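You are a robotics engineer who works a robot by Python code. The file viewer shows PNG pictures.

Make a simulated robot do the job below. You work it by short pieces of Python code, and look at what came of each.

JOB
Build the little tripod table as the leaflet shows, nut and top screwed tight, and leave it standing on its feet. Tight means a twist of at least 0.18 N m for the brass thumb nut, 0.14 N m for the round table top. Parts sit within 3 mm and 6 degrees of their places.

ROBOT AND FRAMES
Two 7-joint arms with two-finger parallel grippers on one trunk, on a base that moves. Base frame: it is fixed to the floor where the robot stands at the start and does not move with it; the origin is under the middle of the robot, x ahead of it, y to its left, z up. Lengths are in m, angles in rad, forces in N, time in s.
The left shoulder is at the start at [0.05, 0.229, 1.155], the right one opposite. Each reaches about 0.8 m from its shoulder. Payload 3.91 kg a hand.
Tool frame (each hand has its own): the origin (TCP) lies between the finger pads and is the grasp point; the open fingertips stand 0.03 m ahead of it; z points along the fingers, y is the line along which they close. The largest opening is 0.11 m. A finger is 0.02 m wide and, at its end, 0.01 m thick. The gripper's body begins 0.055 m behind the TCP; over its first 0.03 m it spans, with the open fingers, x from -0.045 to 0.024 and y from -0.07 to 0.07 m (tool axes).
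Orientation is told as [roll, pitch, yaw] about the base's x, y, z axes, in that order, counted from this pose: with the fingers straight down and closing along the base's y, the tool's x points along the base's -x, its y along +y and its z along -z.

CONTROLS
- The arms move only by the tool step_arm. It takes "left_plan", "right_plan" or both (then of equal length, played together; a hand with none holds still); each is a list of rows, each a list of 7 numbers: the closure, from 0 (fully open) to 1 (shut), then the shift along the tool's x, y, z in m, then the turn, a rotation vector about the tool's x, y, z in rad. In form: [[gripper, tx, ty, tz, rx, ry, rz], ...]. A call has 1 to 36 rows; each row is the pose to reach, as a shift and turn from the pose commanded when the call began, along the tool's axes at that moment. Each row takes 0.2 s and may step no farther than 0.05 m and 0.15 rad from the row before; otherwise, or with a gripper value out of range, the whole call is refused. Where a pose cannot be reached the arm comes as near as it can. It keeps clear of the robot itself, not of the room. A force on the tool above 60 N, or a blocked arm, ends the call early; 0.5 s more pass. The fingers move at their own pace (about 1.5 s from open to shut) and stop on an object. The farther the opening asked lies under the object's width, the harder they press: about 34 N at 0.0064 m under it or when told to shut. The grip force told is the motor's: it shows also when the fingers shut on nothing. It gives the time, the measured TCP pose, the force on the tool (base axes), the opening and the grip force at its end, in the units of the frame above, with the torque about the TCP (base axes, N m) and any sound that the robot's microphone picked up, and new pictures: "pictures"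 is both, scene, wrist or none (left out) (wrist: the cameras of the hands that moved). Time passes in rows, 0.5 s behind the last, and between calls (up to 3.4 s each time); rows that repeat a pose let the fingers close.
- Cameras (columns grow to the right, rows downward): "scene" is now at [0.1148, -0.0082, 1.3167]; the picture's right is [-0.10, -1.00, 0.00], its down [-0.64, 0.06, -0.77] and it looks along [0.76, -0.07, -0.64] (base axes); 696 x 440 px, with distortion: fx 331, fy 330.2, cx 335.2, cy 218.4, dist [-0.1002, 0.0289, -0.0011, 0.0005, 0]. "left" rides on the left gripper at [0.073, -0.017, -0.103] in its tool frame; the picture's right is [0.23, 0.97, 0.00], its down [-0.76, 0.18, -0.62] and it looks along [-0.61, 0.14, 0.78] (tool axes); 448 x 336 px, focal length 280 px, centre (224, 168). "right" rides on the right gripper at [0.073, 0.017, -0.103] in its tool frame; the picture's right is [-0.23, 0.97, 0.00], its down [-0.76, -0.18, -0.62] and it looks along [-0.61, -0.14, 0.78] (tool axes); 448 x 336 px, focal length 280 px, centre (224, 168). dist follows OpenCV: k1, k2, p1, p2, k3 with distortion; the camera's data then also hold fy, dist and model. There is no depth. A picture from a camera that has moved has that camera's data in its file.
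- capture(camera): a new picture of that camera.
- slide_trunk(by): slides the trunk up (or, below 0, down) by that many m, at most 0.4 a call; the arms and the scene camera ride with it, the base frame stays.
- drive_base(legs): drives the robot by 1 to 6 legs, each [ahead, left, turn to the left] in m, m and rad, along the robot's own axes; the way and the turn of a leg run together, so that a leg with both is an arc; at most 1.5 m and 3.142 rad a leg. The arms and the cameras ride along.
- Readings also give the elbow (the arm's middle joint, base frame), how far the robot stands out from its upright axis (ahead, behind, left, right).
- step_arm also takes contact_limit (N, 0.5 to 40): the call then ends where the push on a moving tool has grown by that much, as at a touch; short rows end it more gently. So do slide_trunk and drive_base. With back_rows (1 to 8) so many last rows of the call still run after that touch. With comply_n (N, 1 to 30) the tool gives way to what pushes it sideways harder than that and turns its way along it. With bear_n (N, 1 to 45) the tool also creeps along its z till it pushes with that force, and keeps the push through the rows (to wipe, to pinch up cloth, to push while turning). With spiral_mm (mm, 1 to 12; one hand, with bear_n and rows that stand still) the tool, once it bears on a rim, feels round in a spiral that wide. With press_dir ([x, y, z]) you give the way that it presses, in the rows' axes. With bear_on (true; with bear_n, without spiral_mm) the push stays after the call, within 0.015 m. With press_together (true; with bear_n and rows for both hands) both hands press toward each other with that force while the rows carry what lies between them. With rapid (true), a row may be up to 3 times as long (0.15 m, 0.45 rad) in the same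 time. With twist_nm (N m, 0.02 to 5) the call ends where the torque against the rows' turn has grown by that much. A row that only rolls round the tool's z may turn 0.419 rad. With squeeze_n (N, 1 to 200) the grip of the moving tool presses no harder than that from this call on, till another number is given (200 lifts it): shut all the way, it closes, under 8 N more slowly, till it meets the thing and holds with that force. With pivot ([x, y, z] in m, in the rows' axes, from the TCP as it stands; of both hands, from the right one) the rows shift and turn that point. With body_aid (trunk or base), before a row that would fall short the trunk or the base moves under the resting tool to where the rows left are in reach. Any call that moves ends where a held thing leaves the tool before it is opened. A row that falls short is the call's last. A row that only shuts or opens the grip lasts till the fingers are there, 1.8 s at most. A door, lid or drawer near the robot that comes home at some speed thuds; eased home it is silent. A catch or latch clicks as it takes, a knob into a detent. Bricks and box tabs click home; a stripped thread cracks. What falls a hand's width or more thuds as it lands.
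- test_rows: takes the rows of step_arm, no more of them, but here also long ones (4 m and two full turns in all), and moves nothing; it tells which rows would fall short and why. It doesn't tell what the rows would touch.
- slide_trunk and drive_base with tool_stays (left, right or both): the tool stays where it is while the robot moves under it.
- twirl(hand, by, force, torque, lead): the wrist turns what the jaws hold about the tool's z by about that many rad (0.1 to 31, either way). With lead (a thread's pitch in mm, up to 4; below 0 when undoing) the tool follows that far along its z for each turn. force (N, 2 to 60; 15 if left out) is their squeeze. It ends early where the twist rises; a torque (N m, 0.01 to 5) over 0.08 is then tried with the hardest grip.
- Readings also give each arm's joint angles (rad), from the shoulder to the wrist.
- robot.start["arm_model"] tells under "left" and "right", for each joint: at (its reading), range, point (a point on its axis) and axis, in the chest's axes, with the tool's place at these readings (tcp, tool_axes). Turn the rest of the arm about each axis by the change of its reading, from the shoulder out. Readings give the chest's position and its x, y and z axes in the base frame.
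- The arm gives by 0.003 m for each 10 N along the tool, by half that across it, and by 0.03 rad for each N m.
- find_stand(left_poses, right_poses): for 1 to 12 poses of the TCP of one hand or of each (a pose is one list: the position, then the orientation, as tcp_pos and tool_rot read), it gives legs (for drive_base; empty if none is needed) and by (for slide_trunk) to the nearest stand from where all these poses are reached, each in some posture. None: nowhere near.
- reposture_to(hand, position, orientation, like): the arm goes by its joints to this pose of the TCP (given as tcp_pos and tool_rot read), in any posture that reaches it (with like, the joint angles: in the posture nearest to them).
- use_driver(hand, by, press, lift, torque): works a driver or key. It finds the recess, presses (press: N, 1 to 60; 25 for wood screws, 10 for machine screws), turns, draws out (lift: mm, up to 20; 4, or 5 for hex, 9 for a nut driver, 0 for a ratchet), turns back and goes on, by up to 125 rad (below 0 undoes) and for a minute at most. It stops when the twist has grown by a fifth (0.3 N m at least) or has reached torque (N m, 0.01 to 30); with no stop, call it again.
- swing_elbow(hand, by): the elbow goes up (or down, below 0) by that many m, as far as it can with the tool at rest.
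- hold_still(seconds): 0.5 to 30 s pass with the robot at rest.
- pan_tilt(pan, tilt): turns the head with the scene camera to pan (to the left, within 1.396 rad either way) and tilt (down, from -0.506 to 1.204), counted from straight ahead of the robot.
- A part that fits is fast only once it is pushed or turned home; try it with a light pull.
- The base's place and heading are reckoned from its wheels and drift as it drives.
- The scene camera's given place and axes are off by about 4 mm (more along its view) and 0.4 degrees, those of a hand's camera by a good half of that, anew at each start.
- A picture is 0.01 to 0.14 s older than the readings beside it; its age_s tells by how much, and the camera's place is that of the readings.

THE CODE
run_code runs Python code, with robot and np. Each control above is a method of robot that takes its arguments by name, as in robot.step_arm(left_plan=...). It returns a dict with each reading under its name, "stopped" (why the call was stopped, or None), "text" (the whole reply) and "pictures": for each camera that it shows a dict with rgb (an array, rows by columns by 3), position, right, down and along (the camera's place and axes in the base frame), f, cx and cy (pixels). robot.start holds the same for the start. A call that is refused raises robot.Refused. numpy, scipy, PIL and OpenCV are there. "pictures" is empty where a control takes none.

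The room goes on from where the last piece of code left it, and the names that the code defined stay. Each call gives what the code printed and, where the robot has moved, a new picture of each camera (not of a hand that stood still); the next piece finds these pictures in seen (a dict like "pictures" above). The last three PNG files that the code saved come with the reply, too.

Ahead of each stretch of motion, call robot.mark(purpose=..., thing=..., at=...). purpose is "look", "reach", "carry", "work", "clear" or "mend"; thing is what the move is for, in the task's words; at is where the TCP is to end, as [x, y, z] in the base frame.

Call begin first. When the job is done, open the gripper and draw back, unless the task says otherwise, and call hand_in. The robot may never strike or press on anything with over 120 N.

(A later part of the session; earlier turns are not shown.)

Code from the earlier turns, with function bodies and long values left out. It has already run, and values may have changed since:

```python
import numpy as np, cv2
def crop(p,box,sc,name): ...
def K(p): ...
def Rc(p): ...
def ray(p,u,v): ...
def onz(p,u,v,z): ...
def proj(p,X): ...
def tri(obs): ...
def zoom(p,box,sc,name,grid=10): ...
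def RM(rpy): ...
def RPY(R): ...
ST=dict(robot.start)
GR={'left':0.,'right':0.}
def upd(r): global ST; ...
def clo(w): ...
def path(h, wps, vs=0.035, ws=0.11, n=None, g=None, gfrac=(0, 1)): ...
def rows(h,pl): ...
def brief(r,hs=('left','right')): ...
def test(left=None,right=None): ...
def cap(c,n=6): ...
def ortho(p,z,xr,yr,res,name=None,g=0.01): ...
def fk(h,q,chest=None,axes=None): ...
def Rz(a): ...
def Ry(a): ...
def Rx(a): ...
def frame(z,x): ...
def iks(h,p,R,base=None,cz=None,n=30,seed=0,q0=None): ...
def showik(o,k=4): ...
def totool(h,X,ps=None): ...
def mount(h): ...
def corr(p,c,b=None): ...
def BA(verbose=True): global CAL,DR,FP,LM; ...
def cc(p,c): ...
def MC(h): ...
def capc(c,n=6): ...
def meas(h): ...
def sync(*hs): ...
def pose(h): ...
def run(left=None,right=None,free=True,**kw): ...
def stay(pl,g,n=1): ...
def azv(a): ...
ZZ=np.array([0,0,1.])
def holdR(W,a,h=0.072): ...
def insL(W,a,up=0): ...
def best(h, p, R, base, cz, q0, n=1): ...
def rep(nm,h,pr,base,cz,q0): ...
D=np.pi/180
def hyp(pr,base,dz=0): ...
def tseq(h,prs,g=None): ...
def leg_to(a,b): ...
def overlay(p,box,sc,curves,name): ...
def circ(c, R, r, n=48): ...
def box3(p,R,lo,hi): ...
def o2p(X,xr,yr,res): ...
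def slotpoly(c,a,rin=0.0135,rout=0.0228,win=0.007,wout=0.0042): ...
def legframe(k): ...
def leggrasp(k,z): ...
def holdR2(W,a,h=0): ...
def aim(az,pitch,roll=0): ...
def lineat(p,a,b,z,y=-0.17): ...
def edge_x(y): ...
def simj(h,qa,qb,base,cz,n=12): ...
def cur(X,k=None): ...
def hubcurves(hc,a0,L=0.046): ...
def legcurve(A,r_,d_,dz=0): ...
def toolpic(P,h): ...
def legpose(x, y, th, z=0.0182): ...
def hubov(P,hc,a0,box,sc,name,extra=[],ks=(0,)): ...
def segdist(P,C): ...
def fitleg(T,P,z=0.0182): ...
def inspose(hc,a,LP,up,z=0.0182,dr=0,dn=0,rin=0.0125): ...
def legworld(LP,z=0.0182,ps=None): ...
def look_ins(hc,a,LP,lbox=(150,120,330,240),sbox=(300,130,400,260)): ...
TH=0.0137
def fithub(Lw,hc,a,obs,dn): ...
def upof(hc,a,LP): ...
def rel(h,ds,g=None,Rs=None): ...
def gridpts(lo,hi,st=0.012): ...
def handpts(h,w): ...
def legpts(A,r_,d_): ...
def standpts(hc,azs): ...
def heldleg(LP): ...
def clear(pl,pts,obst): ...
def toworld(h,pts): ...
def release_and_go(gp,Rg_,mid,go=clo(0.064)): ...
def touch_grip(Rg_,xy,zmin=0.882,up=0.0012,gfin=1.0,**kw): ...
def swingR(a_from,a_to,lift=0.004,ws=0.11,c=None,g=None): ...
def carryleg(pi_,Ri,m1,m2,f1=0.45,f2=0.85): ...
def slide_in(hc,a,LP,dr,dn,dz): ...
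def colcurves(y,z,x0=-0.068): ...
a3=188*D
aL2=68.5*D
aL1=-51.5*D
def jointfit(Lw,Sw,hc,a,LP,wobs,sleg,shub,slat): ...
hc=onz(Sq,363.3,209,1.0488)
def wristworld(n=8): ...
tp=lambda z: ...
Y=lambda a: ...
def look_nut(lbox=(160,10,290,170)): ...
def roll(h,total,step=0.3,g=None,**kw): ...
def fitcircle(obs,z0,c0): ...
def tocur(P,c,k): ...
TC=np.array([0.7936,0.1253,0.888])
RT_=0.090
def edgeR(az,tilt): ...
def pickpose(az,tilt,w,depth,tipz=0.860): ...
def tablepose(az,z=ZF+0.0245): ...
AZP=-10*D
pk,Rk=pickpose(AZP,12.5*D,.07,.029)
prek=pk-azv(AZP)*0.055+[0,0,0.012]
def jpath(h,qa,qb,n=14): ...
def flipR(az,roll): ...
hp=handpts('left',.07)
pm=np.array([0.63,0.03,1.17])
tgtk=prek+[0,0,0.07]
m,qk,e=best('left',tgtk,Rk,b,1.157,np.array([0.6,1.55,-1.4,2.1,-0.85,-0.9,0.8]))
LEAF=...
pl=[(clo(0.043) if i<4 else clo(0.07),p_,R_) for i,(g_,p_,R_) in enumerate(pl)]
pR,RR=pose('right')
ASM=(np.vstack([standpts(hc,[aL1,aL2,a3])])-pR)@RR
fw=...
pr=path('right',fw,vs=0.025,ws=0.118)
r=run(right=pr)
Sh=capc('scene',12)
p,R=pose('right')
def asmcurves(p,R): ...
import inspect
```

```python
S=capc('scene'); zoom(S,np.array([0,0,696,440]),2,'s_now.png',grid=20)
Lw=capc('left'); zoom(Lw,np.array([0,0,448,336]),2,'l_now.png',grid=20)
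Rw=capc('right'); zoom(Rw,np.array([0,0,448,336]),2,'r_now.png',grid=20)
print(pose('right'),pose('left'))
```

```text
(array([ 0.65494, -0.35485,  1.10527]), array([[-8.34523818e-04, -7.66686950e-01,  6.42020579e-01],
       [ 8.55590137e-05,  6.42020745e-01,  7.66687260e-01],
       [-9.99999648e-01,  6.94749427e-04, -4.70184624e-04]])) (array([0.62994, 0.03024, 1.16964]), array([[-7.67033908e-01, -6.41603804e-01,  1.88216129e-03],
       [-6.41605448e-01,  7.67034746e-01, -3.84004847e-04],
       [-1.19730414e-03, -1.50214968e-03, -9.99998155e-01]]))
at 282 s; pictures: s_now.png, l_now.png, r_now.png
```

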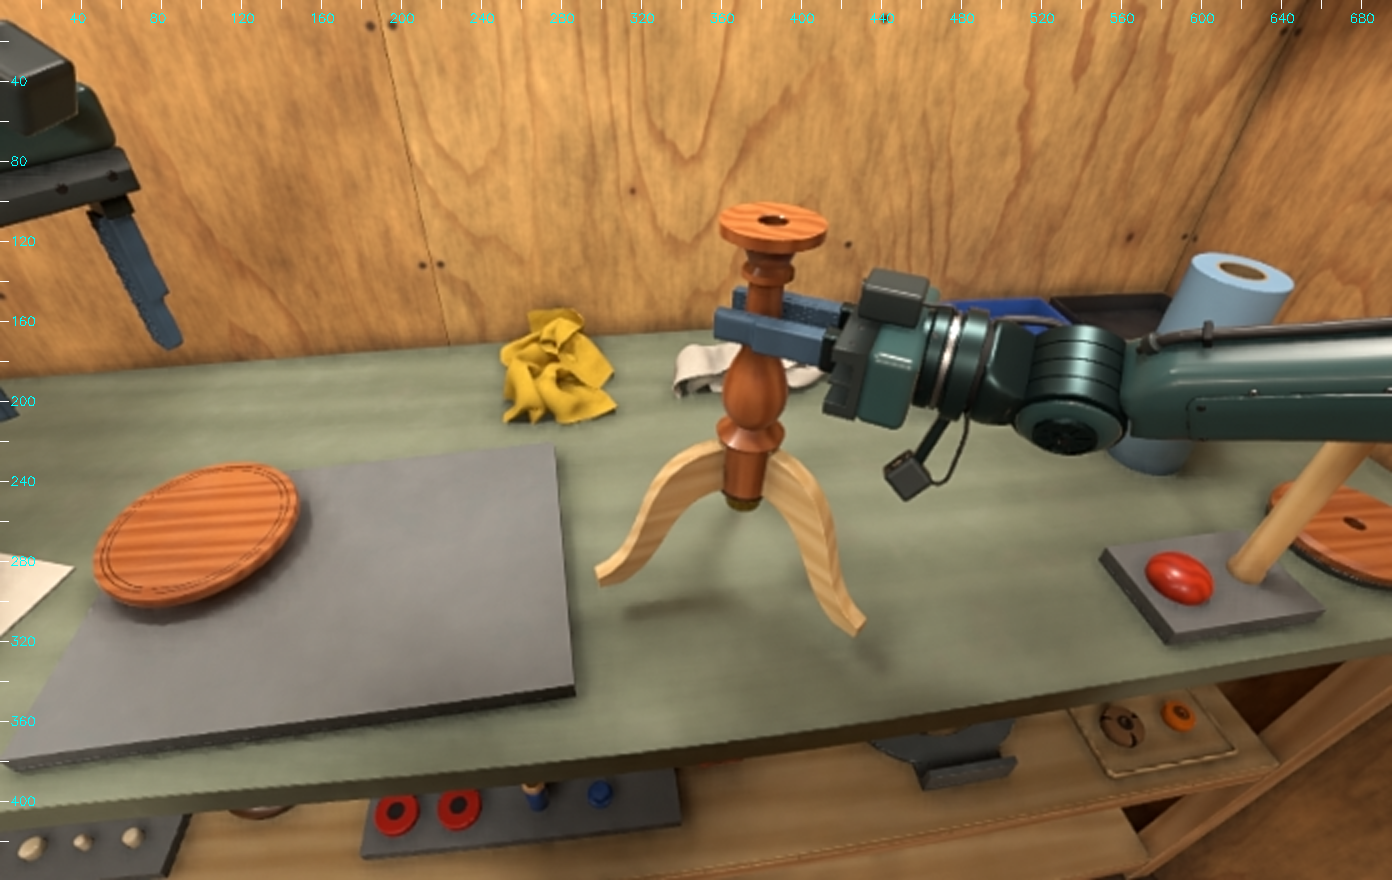

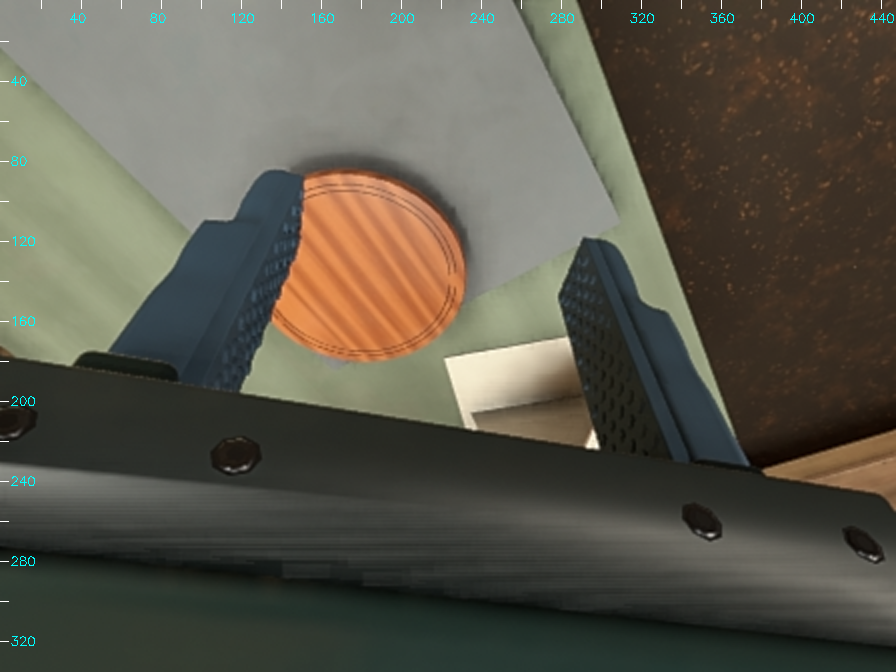

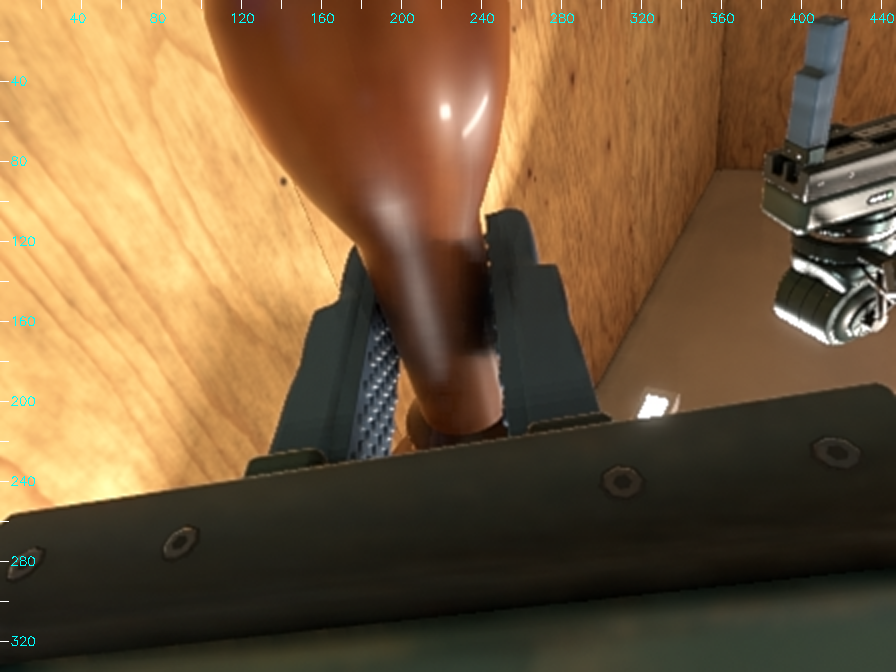

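```python
p,R=pose('right')
robot.mark(purpose='carry',thing='table base (column with legs)',at=[float(p[0]),float(p[1]),1.06])
ds=[0.003,0.008,0.013,0.018,0.023,0.028,0.032,0.035,0.037]+list(np.arange(0.0385,0.056,0.0013))
r=run(right=rel('right',[[0,0,-d] for d in ds]),contact_limit=3.5)
S=capc('scene'); zoom(S,np.array([270,80,470,340]),4,'s_now.png',grid=10)
```

```text
err right [0.4 0.9 9.9] [-0.001 -0.     0.005]
t 285.9 stopped: stopped in row 18 (right hand): the force on the tool changed by as much as was asked; the commanded pose now lies on the row's line, as far along as the tool got
  right [0.6553, -0.354, 1.0598] [0.252, -1.57, 0.627] F [-1.1, 0.4, -1.2] T [-0.01, -0.03, 0.02] w 0.0243 gf 34.5 q [1.792, 0.756, -2.183, 1.813, 1.236, 0.515, 0.346]
  > right joints allow a turn about the tool's z of: [2.618, -5.236]
  > stopped in row 18 (right hand): the force on the tool changed by as much as was asked; the commanded pose now lies on the row's line, as far along as the tool got
at 286 s; pictures: scene, right, s_now.png
```

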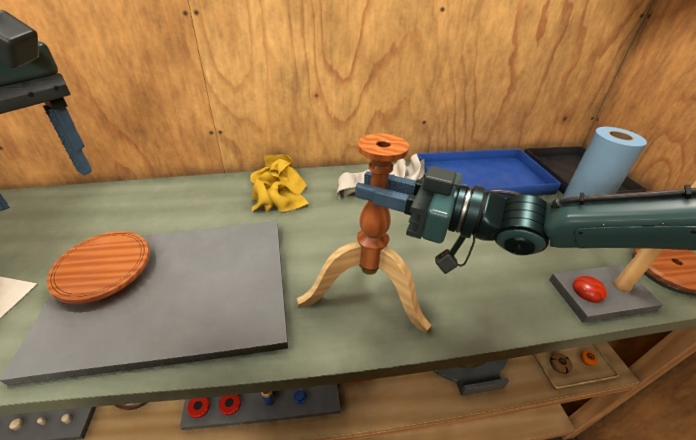

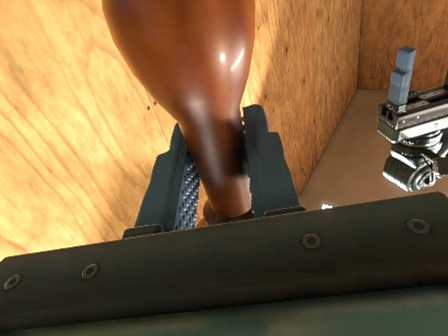

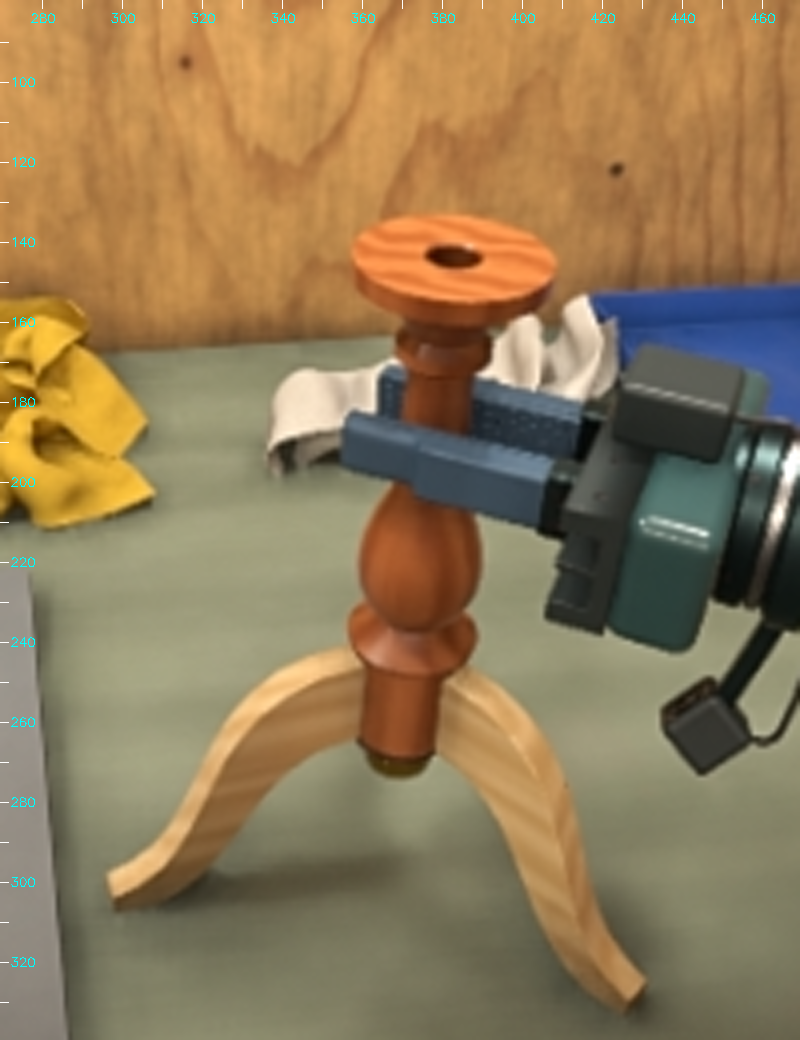

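```python
print('pk',pk,'prek',prek,'tgtk',tgtk,'qk',np.round(qk,2),'RPY',RPY(Rk)); print(Rk.round(3))
print('chest',ST['chest position'])
S=capc('scene'); Lw=wristworld()
I=np.eye(3)
cur=[circ(TC,I,RT_),(circ(TC-[0,0,.011],I,RT_),(255,0,255)),(circ([TC[0],TC[1],.858],I,.031),(0,255,255))]
overlay(S,np.array([20,210,180,330]),7,cur,'a.png')
overlay(Lw,np.array([110,60,260,200]),7,cur,'b.png')
ortho(S,0.858,(0.52,0.98),(-0.3,0.36),0.0006,'c.png',g=0.02)
q0=ST['left_joint angles']
jp=jpath('left',q0,qk,14)
print([p.round(2).tolist() for g,p,R in jp])
print('leaf',clear(jp,handpts('left',.07),LEAF))
```

```text
pk [0.71214311 0.13966305 0.9114028 ] prek [0.65797868 0.1492137  0.9234028 ] tgtk [0.65797868 0.1492137  0.9934028 ] qk [ 0.46  1.98 -1.29  2.38 -0.85 -0.85  0.89] RPY [ 1.35263017  0.         -1.74532925]
[[ 0.174  0.213  0.961]
 [ 0.985 -0.038 -0.17 ]
 [ 0.     0.976 -0.216]]
chest [0.1714, -0.1609, 1.1574]
[[0.63, 0.03, 1.17], [0.64, 0.01, 1.13], [0.64, -0.02, 1.1], [0.64, -0.03, 1.07], [0.65, -0.04, 1.05], [0.65, -0.05, 1.04], [0.66, -0.04, 1.02], [0.67, -0.03, 1.01], [0.67, -0.01, 1.0], [0.68, 0.02, 0.99], [0.68, 0.05, 0.99], [0.68, 0.08, 0.99], [0.67, 0.12, 0.99], [0.66, 0.15, 0.99]]
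leaf [258, 255, 257, 234, 204, 181, 173, 173, 156, 127, 113, 102, 102, 116]
at 286 s; pictures: a.png, b.png, c.png
```

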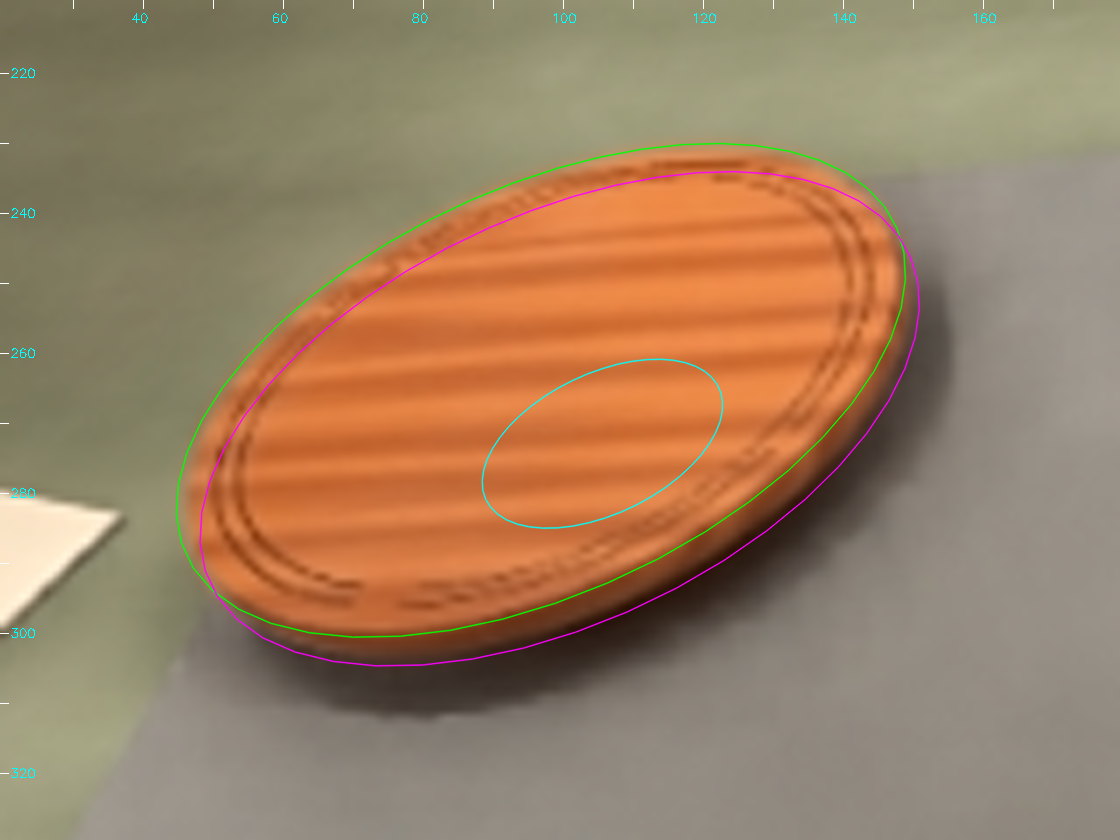

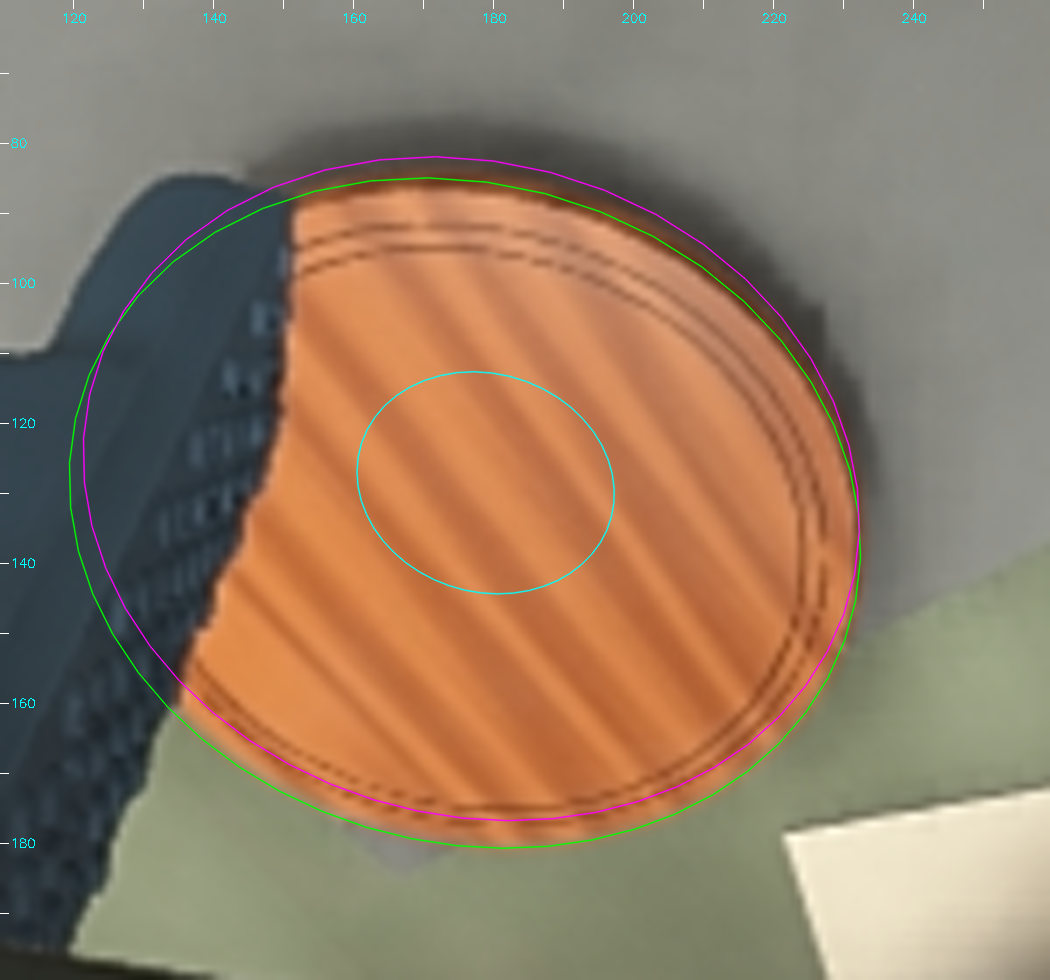

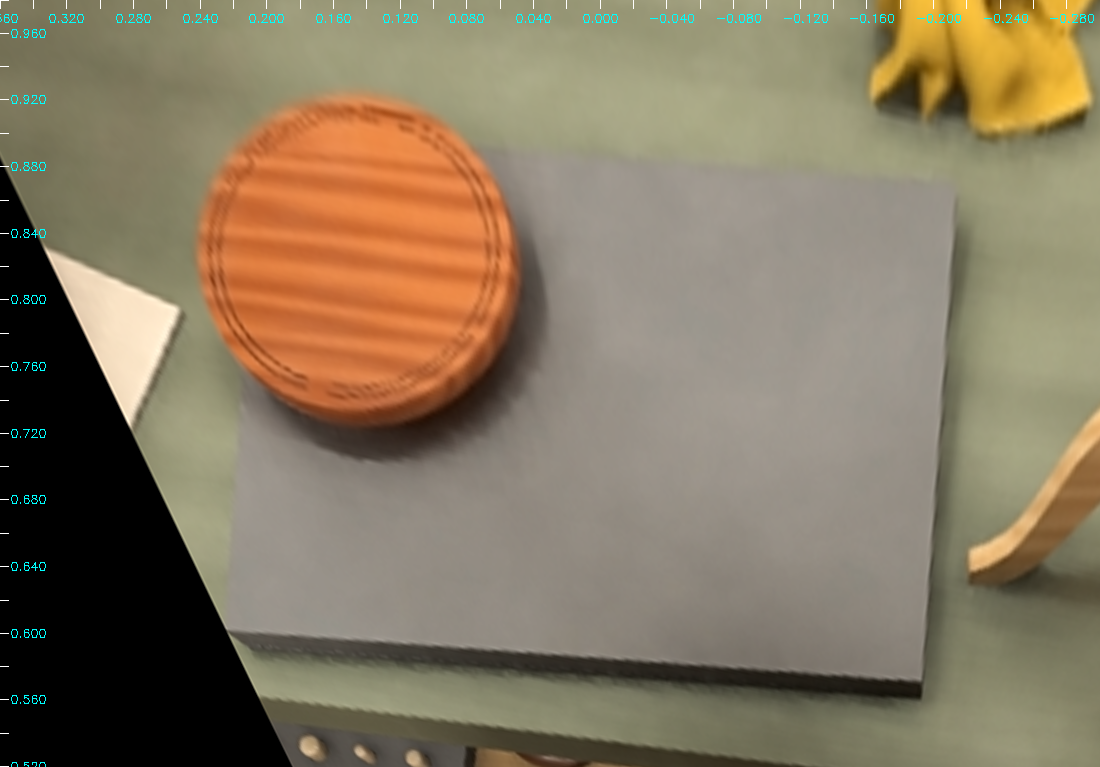

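```python
robot.mark(purpose='reach',thing='round table top',at=[float(v) for v in pk])
r=upd(robot.reposture_to(hand='left',position=[float(v) for v in tgtk],orientation=[float(v) for v in RPY(Rk)],like=[float(v) for v in qk]))
sync('left'); brief(r,['left','right']); print(ST['chest position'],ST['left_elbow'] if 'left_elbow' in ST else '')
S=capc('scene'); Lw=wristworld()
cur=[circ(TC,I,RT_),(circ(TC-[0,0,.011],I,RT_),(255,0,255)),(circ([TC[0],TC[1],.858],I,.031),(0,255,255))]
overlay(Lw,np.array([0,0,448,336]),2,cur,'b.png')
```

```text
t 290.1 stopped: None
  left [0.6576, 0.1478, 0.9933] [1.35, -0.001, -1.745] F [0.6, 0.0, -0.3] T [-0.01, -0.01, -0.01] w 0.07 gf 0.1 q [0.482, 1.976, -1.304, 2.386, -0.843, -0.85, 0.88]
  right [0.6554, -0.354, 1.0598] [-0.5, -1.569, 1.38] F [-0.4, 0.1, -1.8] T [-0.02, -0.07, 0.03] w 0.0243 gf 34.0 q [1.798, 0.752, -2.192, 1.813, 1.243, 0.518, 0.34]
[0.1722, -0.1607, 1.1574] [0.3338, 0.3338, 1.2509]
at 290 s; pictures: scene, right, left, b.png
```

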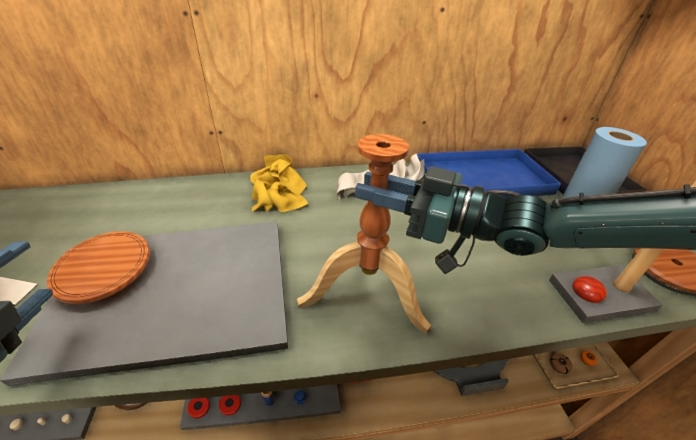

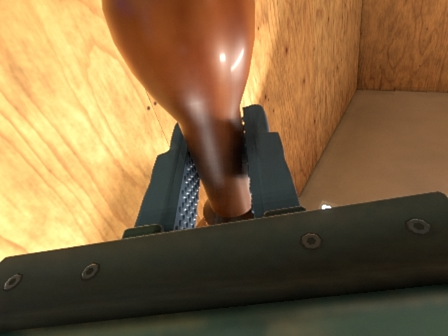

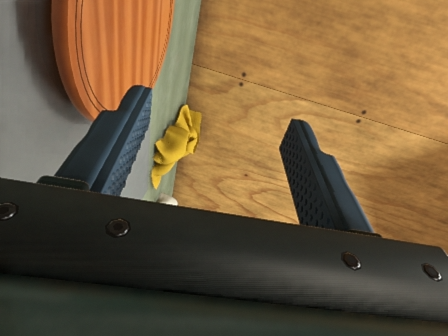

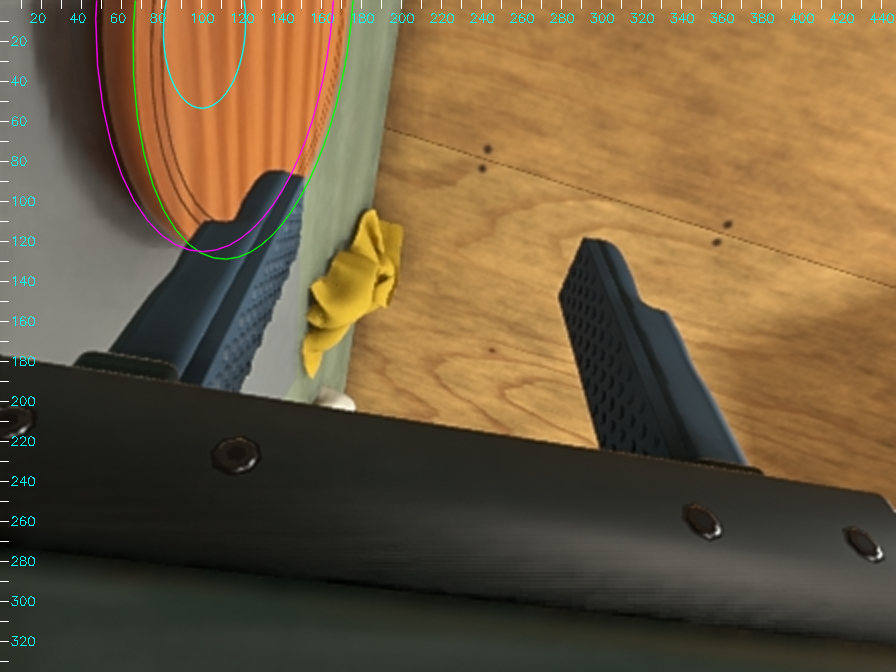

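```python
pl=path('left',[(prek,Rk)],vs=0.02)
t=test(left=pl)
r=run(left=pl,contact_limit=6)
Lw=wristworld(); Lpre=Lw
cur=[circ(TC,I,RT_),(circ(TC-[0,0,.011],I,RT_),(255,0,255)),(circ([TC[0],TC[1],.858],I,.031),(0,255,255))]
overlay(Lw,np.array([40,0,320,210]),4,cur,'b.png')
zoom(Lw,np.array([40,0,320,210]),4,'a.png')
```

```text
every row is in reach
  err left [0.8 1.7 1.4] [ 0.001  0.002 -0.002]
t 293.3 stopped: None
  left [0.6588, 0.1509, 0.9248] [1.35, 0.001, -1.747] F [-0.6, -0.4, -0.1] T [-0.03, -0.02, 0.0] w 0.07 gf 0.0 q [0.422, 1.772, -1.4, 2.238, -0.977, -0.958, 0.895]
  > left joints allow a turn about the tool's z of: [4.014, -2.094]
at 293 s; pictures: scene, right, left, b.png, a.png
```

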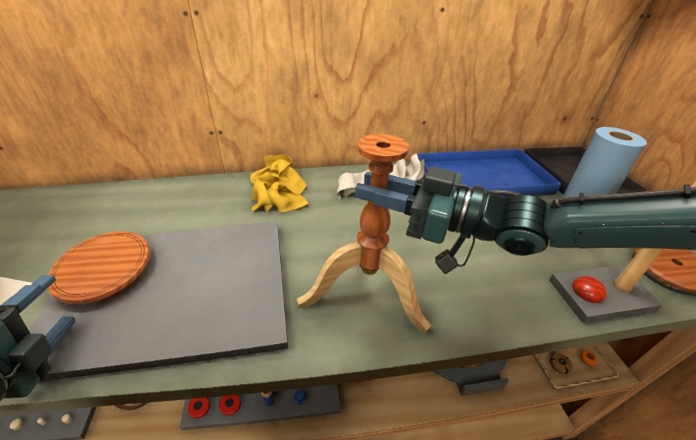

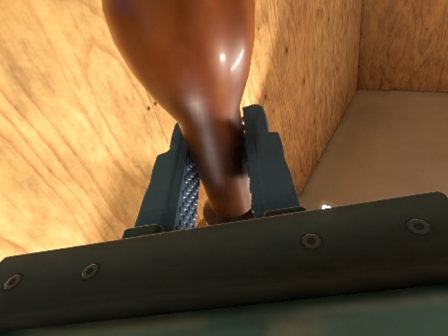

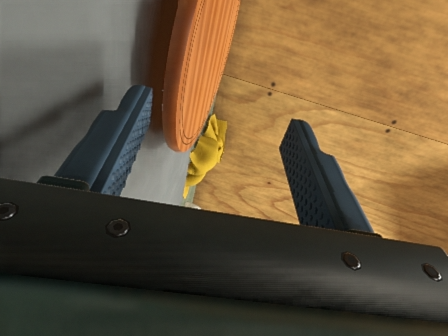

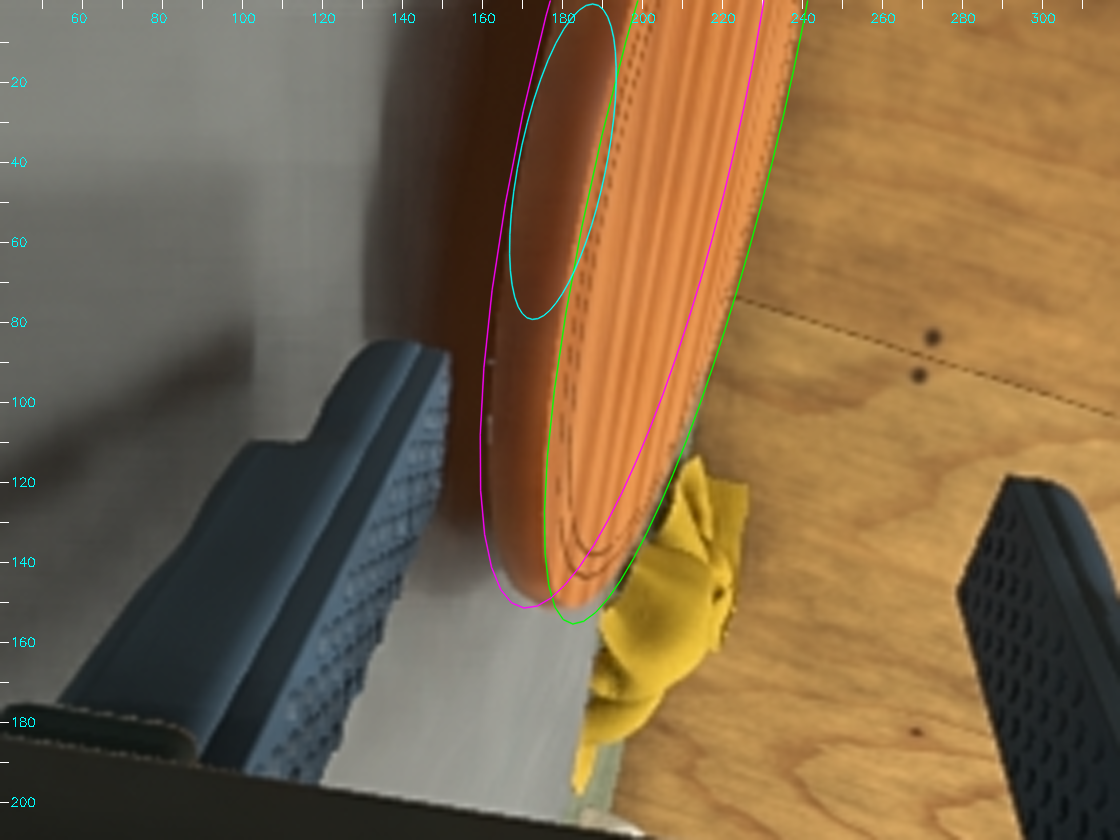

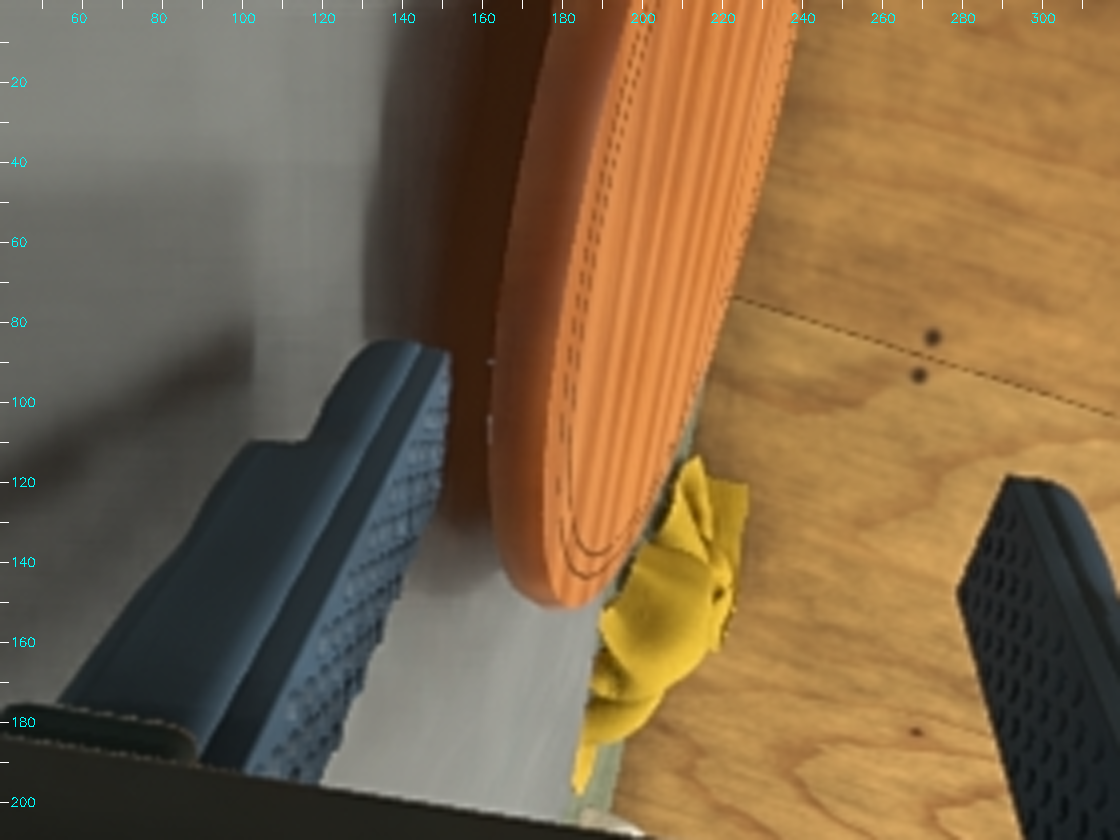

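```python
Lw=wristworld(24)
E=dict(Lw); x=Lw['rgb'].astype(float)/255; E['rgb']=(np.clip(x*3.2,0,1)**0.7*255).astype(np.uint8)
cur=[(circ([TC[0],TC[1],.858],I,.031),(0,255,255)),(circ([TC[0],TC[1],.858],I,.09),(0,255,0)),(circ([TC[0],TC[1],.858],I,.065),(255,255,0))]
overlay(E,np.array([90,0,240,170]),6,cur,'b.png')
zoom(E,np.array([90,0,240,170]),6,'a.png')
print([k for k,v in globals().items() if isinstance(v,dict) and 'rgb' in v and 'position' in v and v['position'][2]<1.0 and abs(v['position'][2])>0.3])
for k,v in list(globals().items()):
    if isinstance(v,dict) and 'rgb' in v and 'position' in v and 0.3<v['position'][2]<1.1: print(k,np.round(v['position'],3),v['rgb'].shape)
```

```text
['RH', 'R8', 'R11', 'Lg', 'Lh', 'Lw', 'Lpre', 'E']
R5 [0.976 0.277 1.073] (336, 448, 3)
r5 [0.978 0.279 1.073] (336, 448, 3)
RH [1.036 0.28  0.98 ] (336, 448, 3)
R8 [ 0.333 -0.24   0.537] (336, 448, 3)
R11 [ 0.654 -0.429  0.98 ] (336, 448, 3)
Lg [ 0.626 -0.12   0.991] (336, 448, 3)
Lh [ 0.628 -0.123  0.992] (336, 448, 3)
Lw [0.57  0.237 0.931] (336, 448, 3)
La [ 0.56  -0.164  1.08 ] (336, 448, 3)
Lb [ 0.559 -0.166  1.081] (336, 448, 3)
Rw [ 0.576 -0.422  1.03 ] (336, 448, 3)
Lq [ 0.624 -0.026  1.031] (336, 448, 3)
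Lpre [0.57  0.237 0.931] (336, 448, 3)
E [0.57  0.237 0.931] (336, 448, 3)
at 293 s; pictures: b.png, a.png
```

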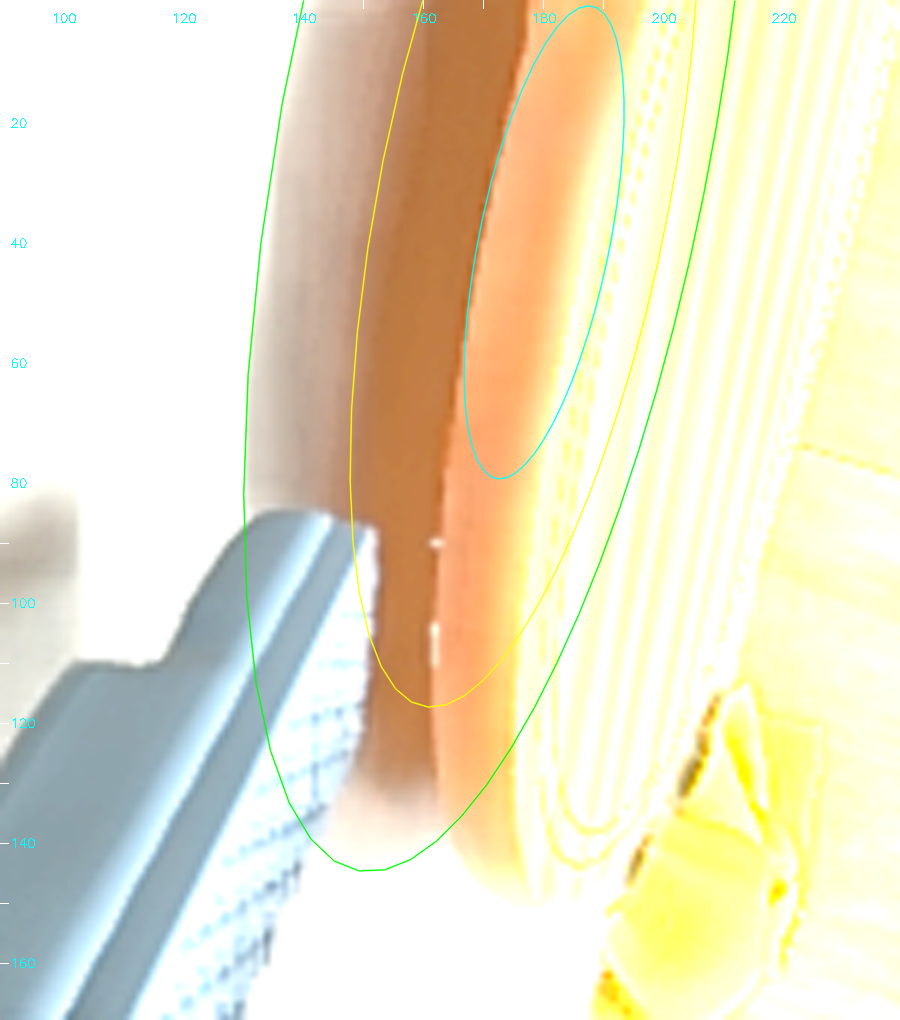

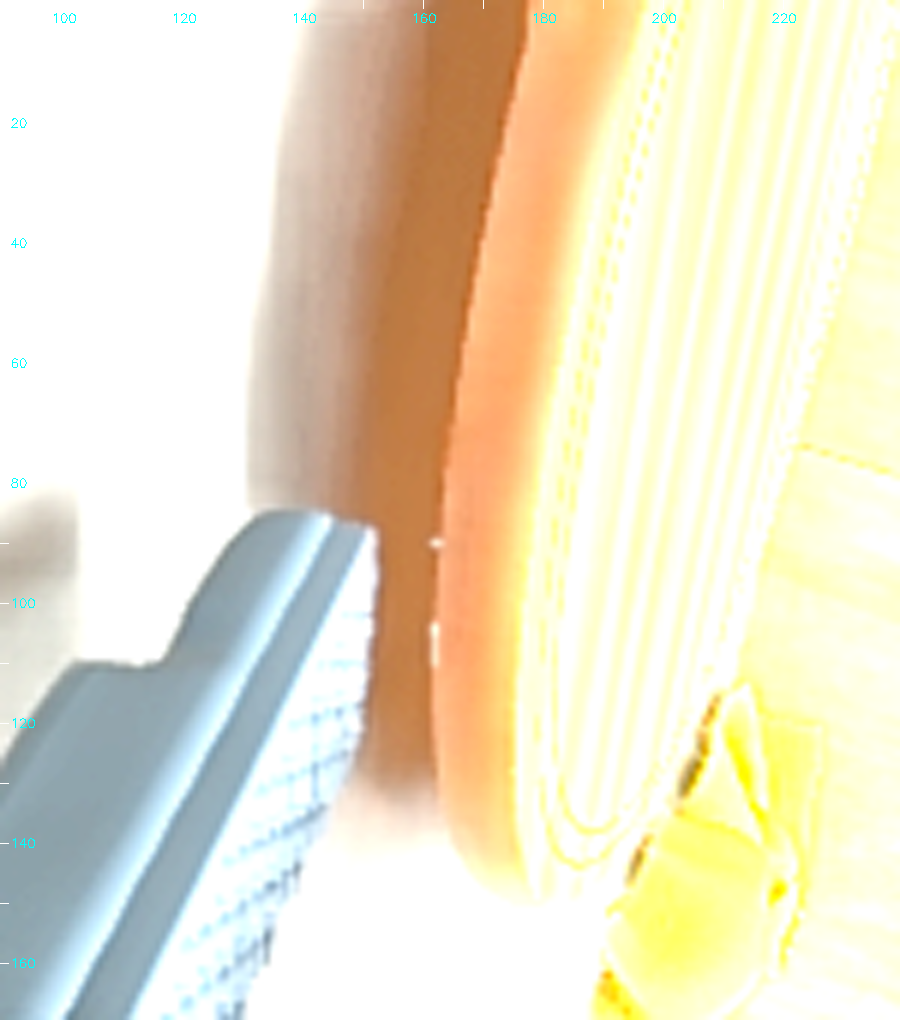

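```python
d_=azv(AZP)
pl=path('left',[(pk-0.039*d_+ZZ*0.0005,Rk),(pk+ZZ*0.0002,Rk)],vs=0.005)
t=test(left=pl)
r=run(left=pl,contact_limit=2.5)
Lw=wristworld(); Lin=Lw
cur=[circ(TC,I,RT_),(circ(TC-[0,0,.011],I,RT_),(255,0,255)),(circ([TC[0],TC[1],.858],I,.031),(0,255,255))]
overlay(Lw,np.array([40,0,320,210]),4,cur,'b.png')
S=capc('scene'); overlay(S,np.array([0,210,180,370]),5,cur,'a.png')
```

```text
every row is in reach
  err left [-0.1  1.7 -0.7] [ 0.002 -0.006 -0.001]
t 296.4 stopped: None
  left [0.712, 0.1414, 0.9109] [1.358, 0.003, -1.746] F [0.5, -0.2, -0.8] T [0.01, -0.03, -0.01] w 0.07 gf 0.0 q [0.473, 1.63, -1.311, 2.082, -0.885, -0.845, 0.815]
  > left joints allow a turn about the tool's z of: [3.84, -2.094]
at 296 s; pictures: scene, left, b.png, a.png
```

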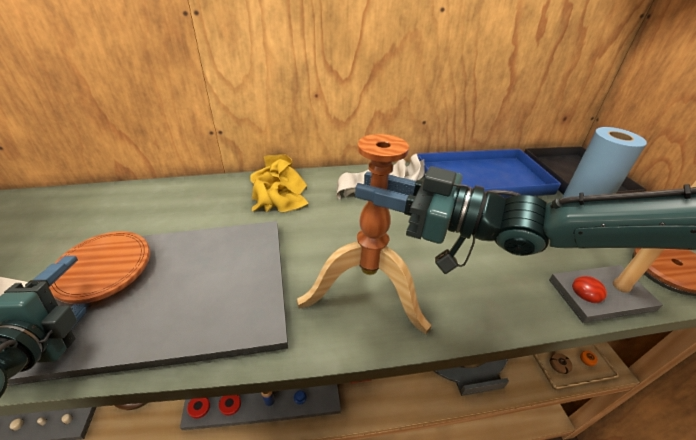

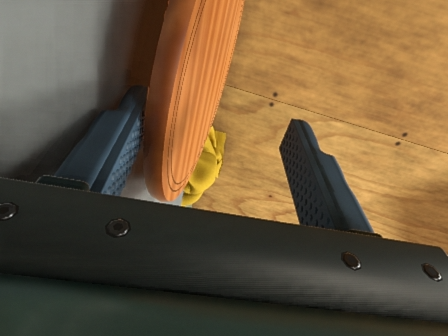

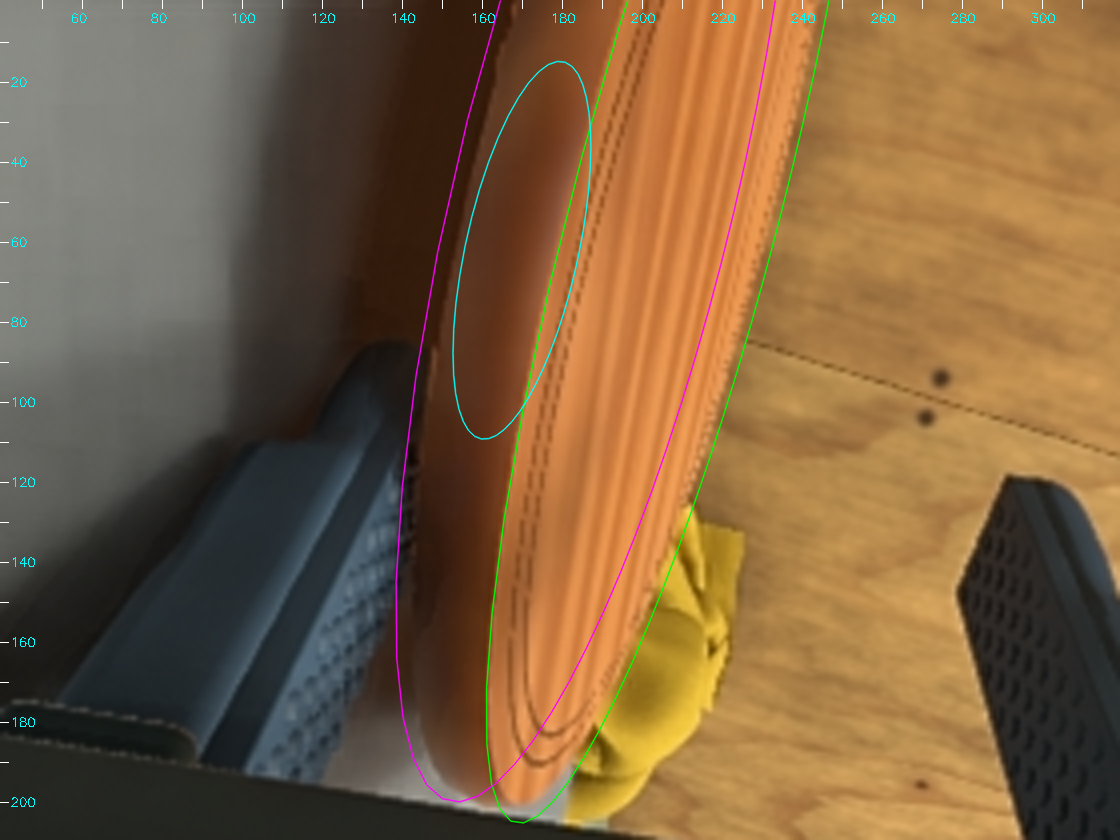

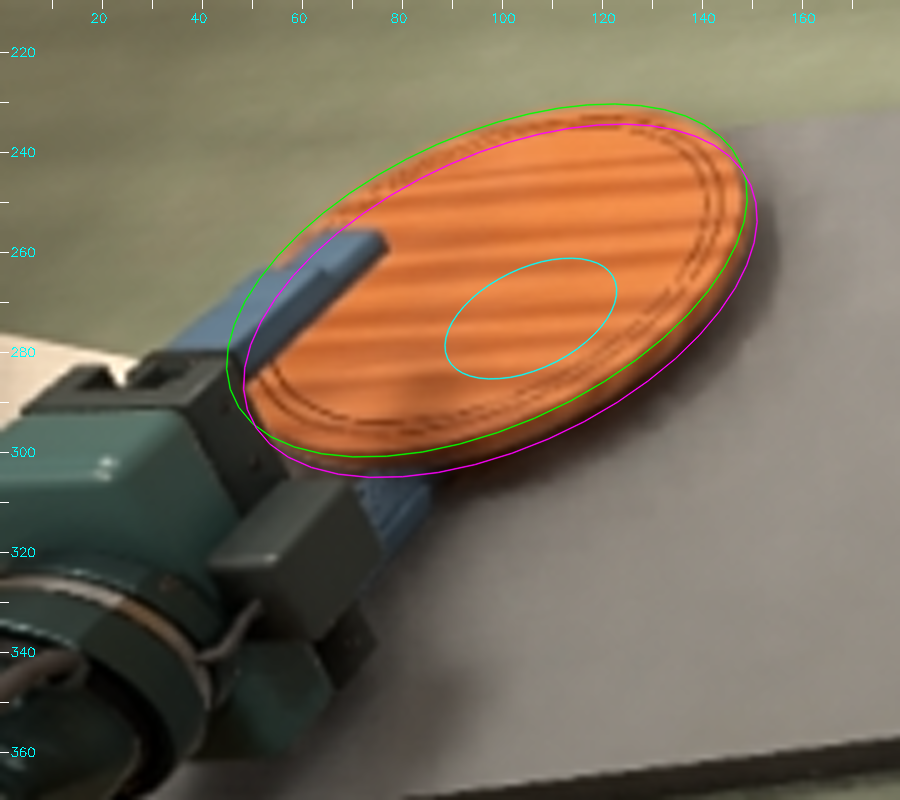

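```python
p,R=pose('left'); g0=GR['left']
pl=[(g0,p+d_*0.002,R),(g0,p+d_*0.004,R)]+[(1.0,p+d_*0.004,R)]*4
r=run(left=pl,squeeze_n=5,free=False)
Lw=wristworld()
overlay(Lw,np.array([40,0,320,210]),4,cur,'b.png')
S=capc('scene'); overlay(S,np.array([0,210,180,370]),5,cur,'a.png')
```

```text
err left [0.9 0.3 0.1] [-0.002 -0.    -0.001]
t 302.0 stopped: None
  left [0.7169, 0.1398, 0.9115] [1.355, -0.001, -1.747] F [0.0, -0.8, -0.1] T [0.05, 0.18, 0.02] w 0.0131 gf 6.3 q [0.478, 1.623, -1.299, 2.075, -0.866, -0.829, 0.803]
  > left joints allow a turn about the tool's z of: [3.84, -2.094]
at 302 s; pictures: scene, right, left, b.png, a.png
```

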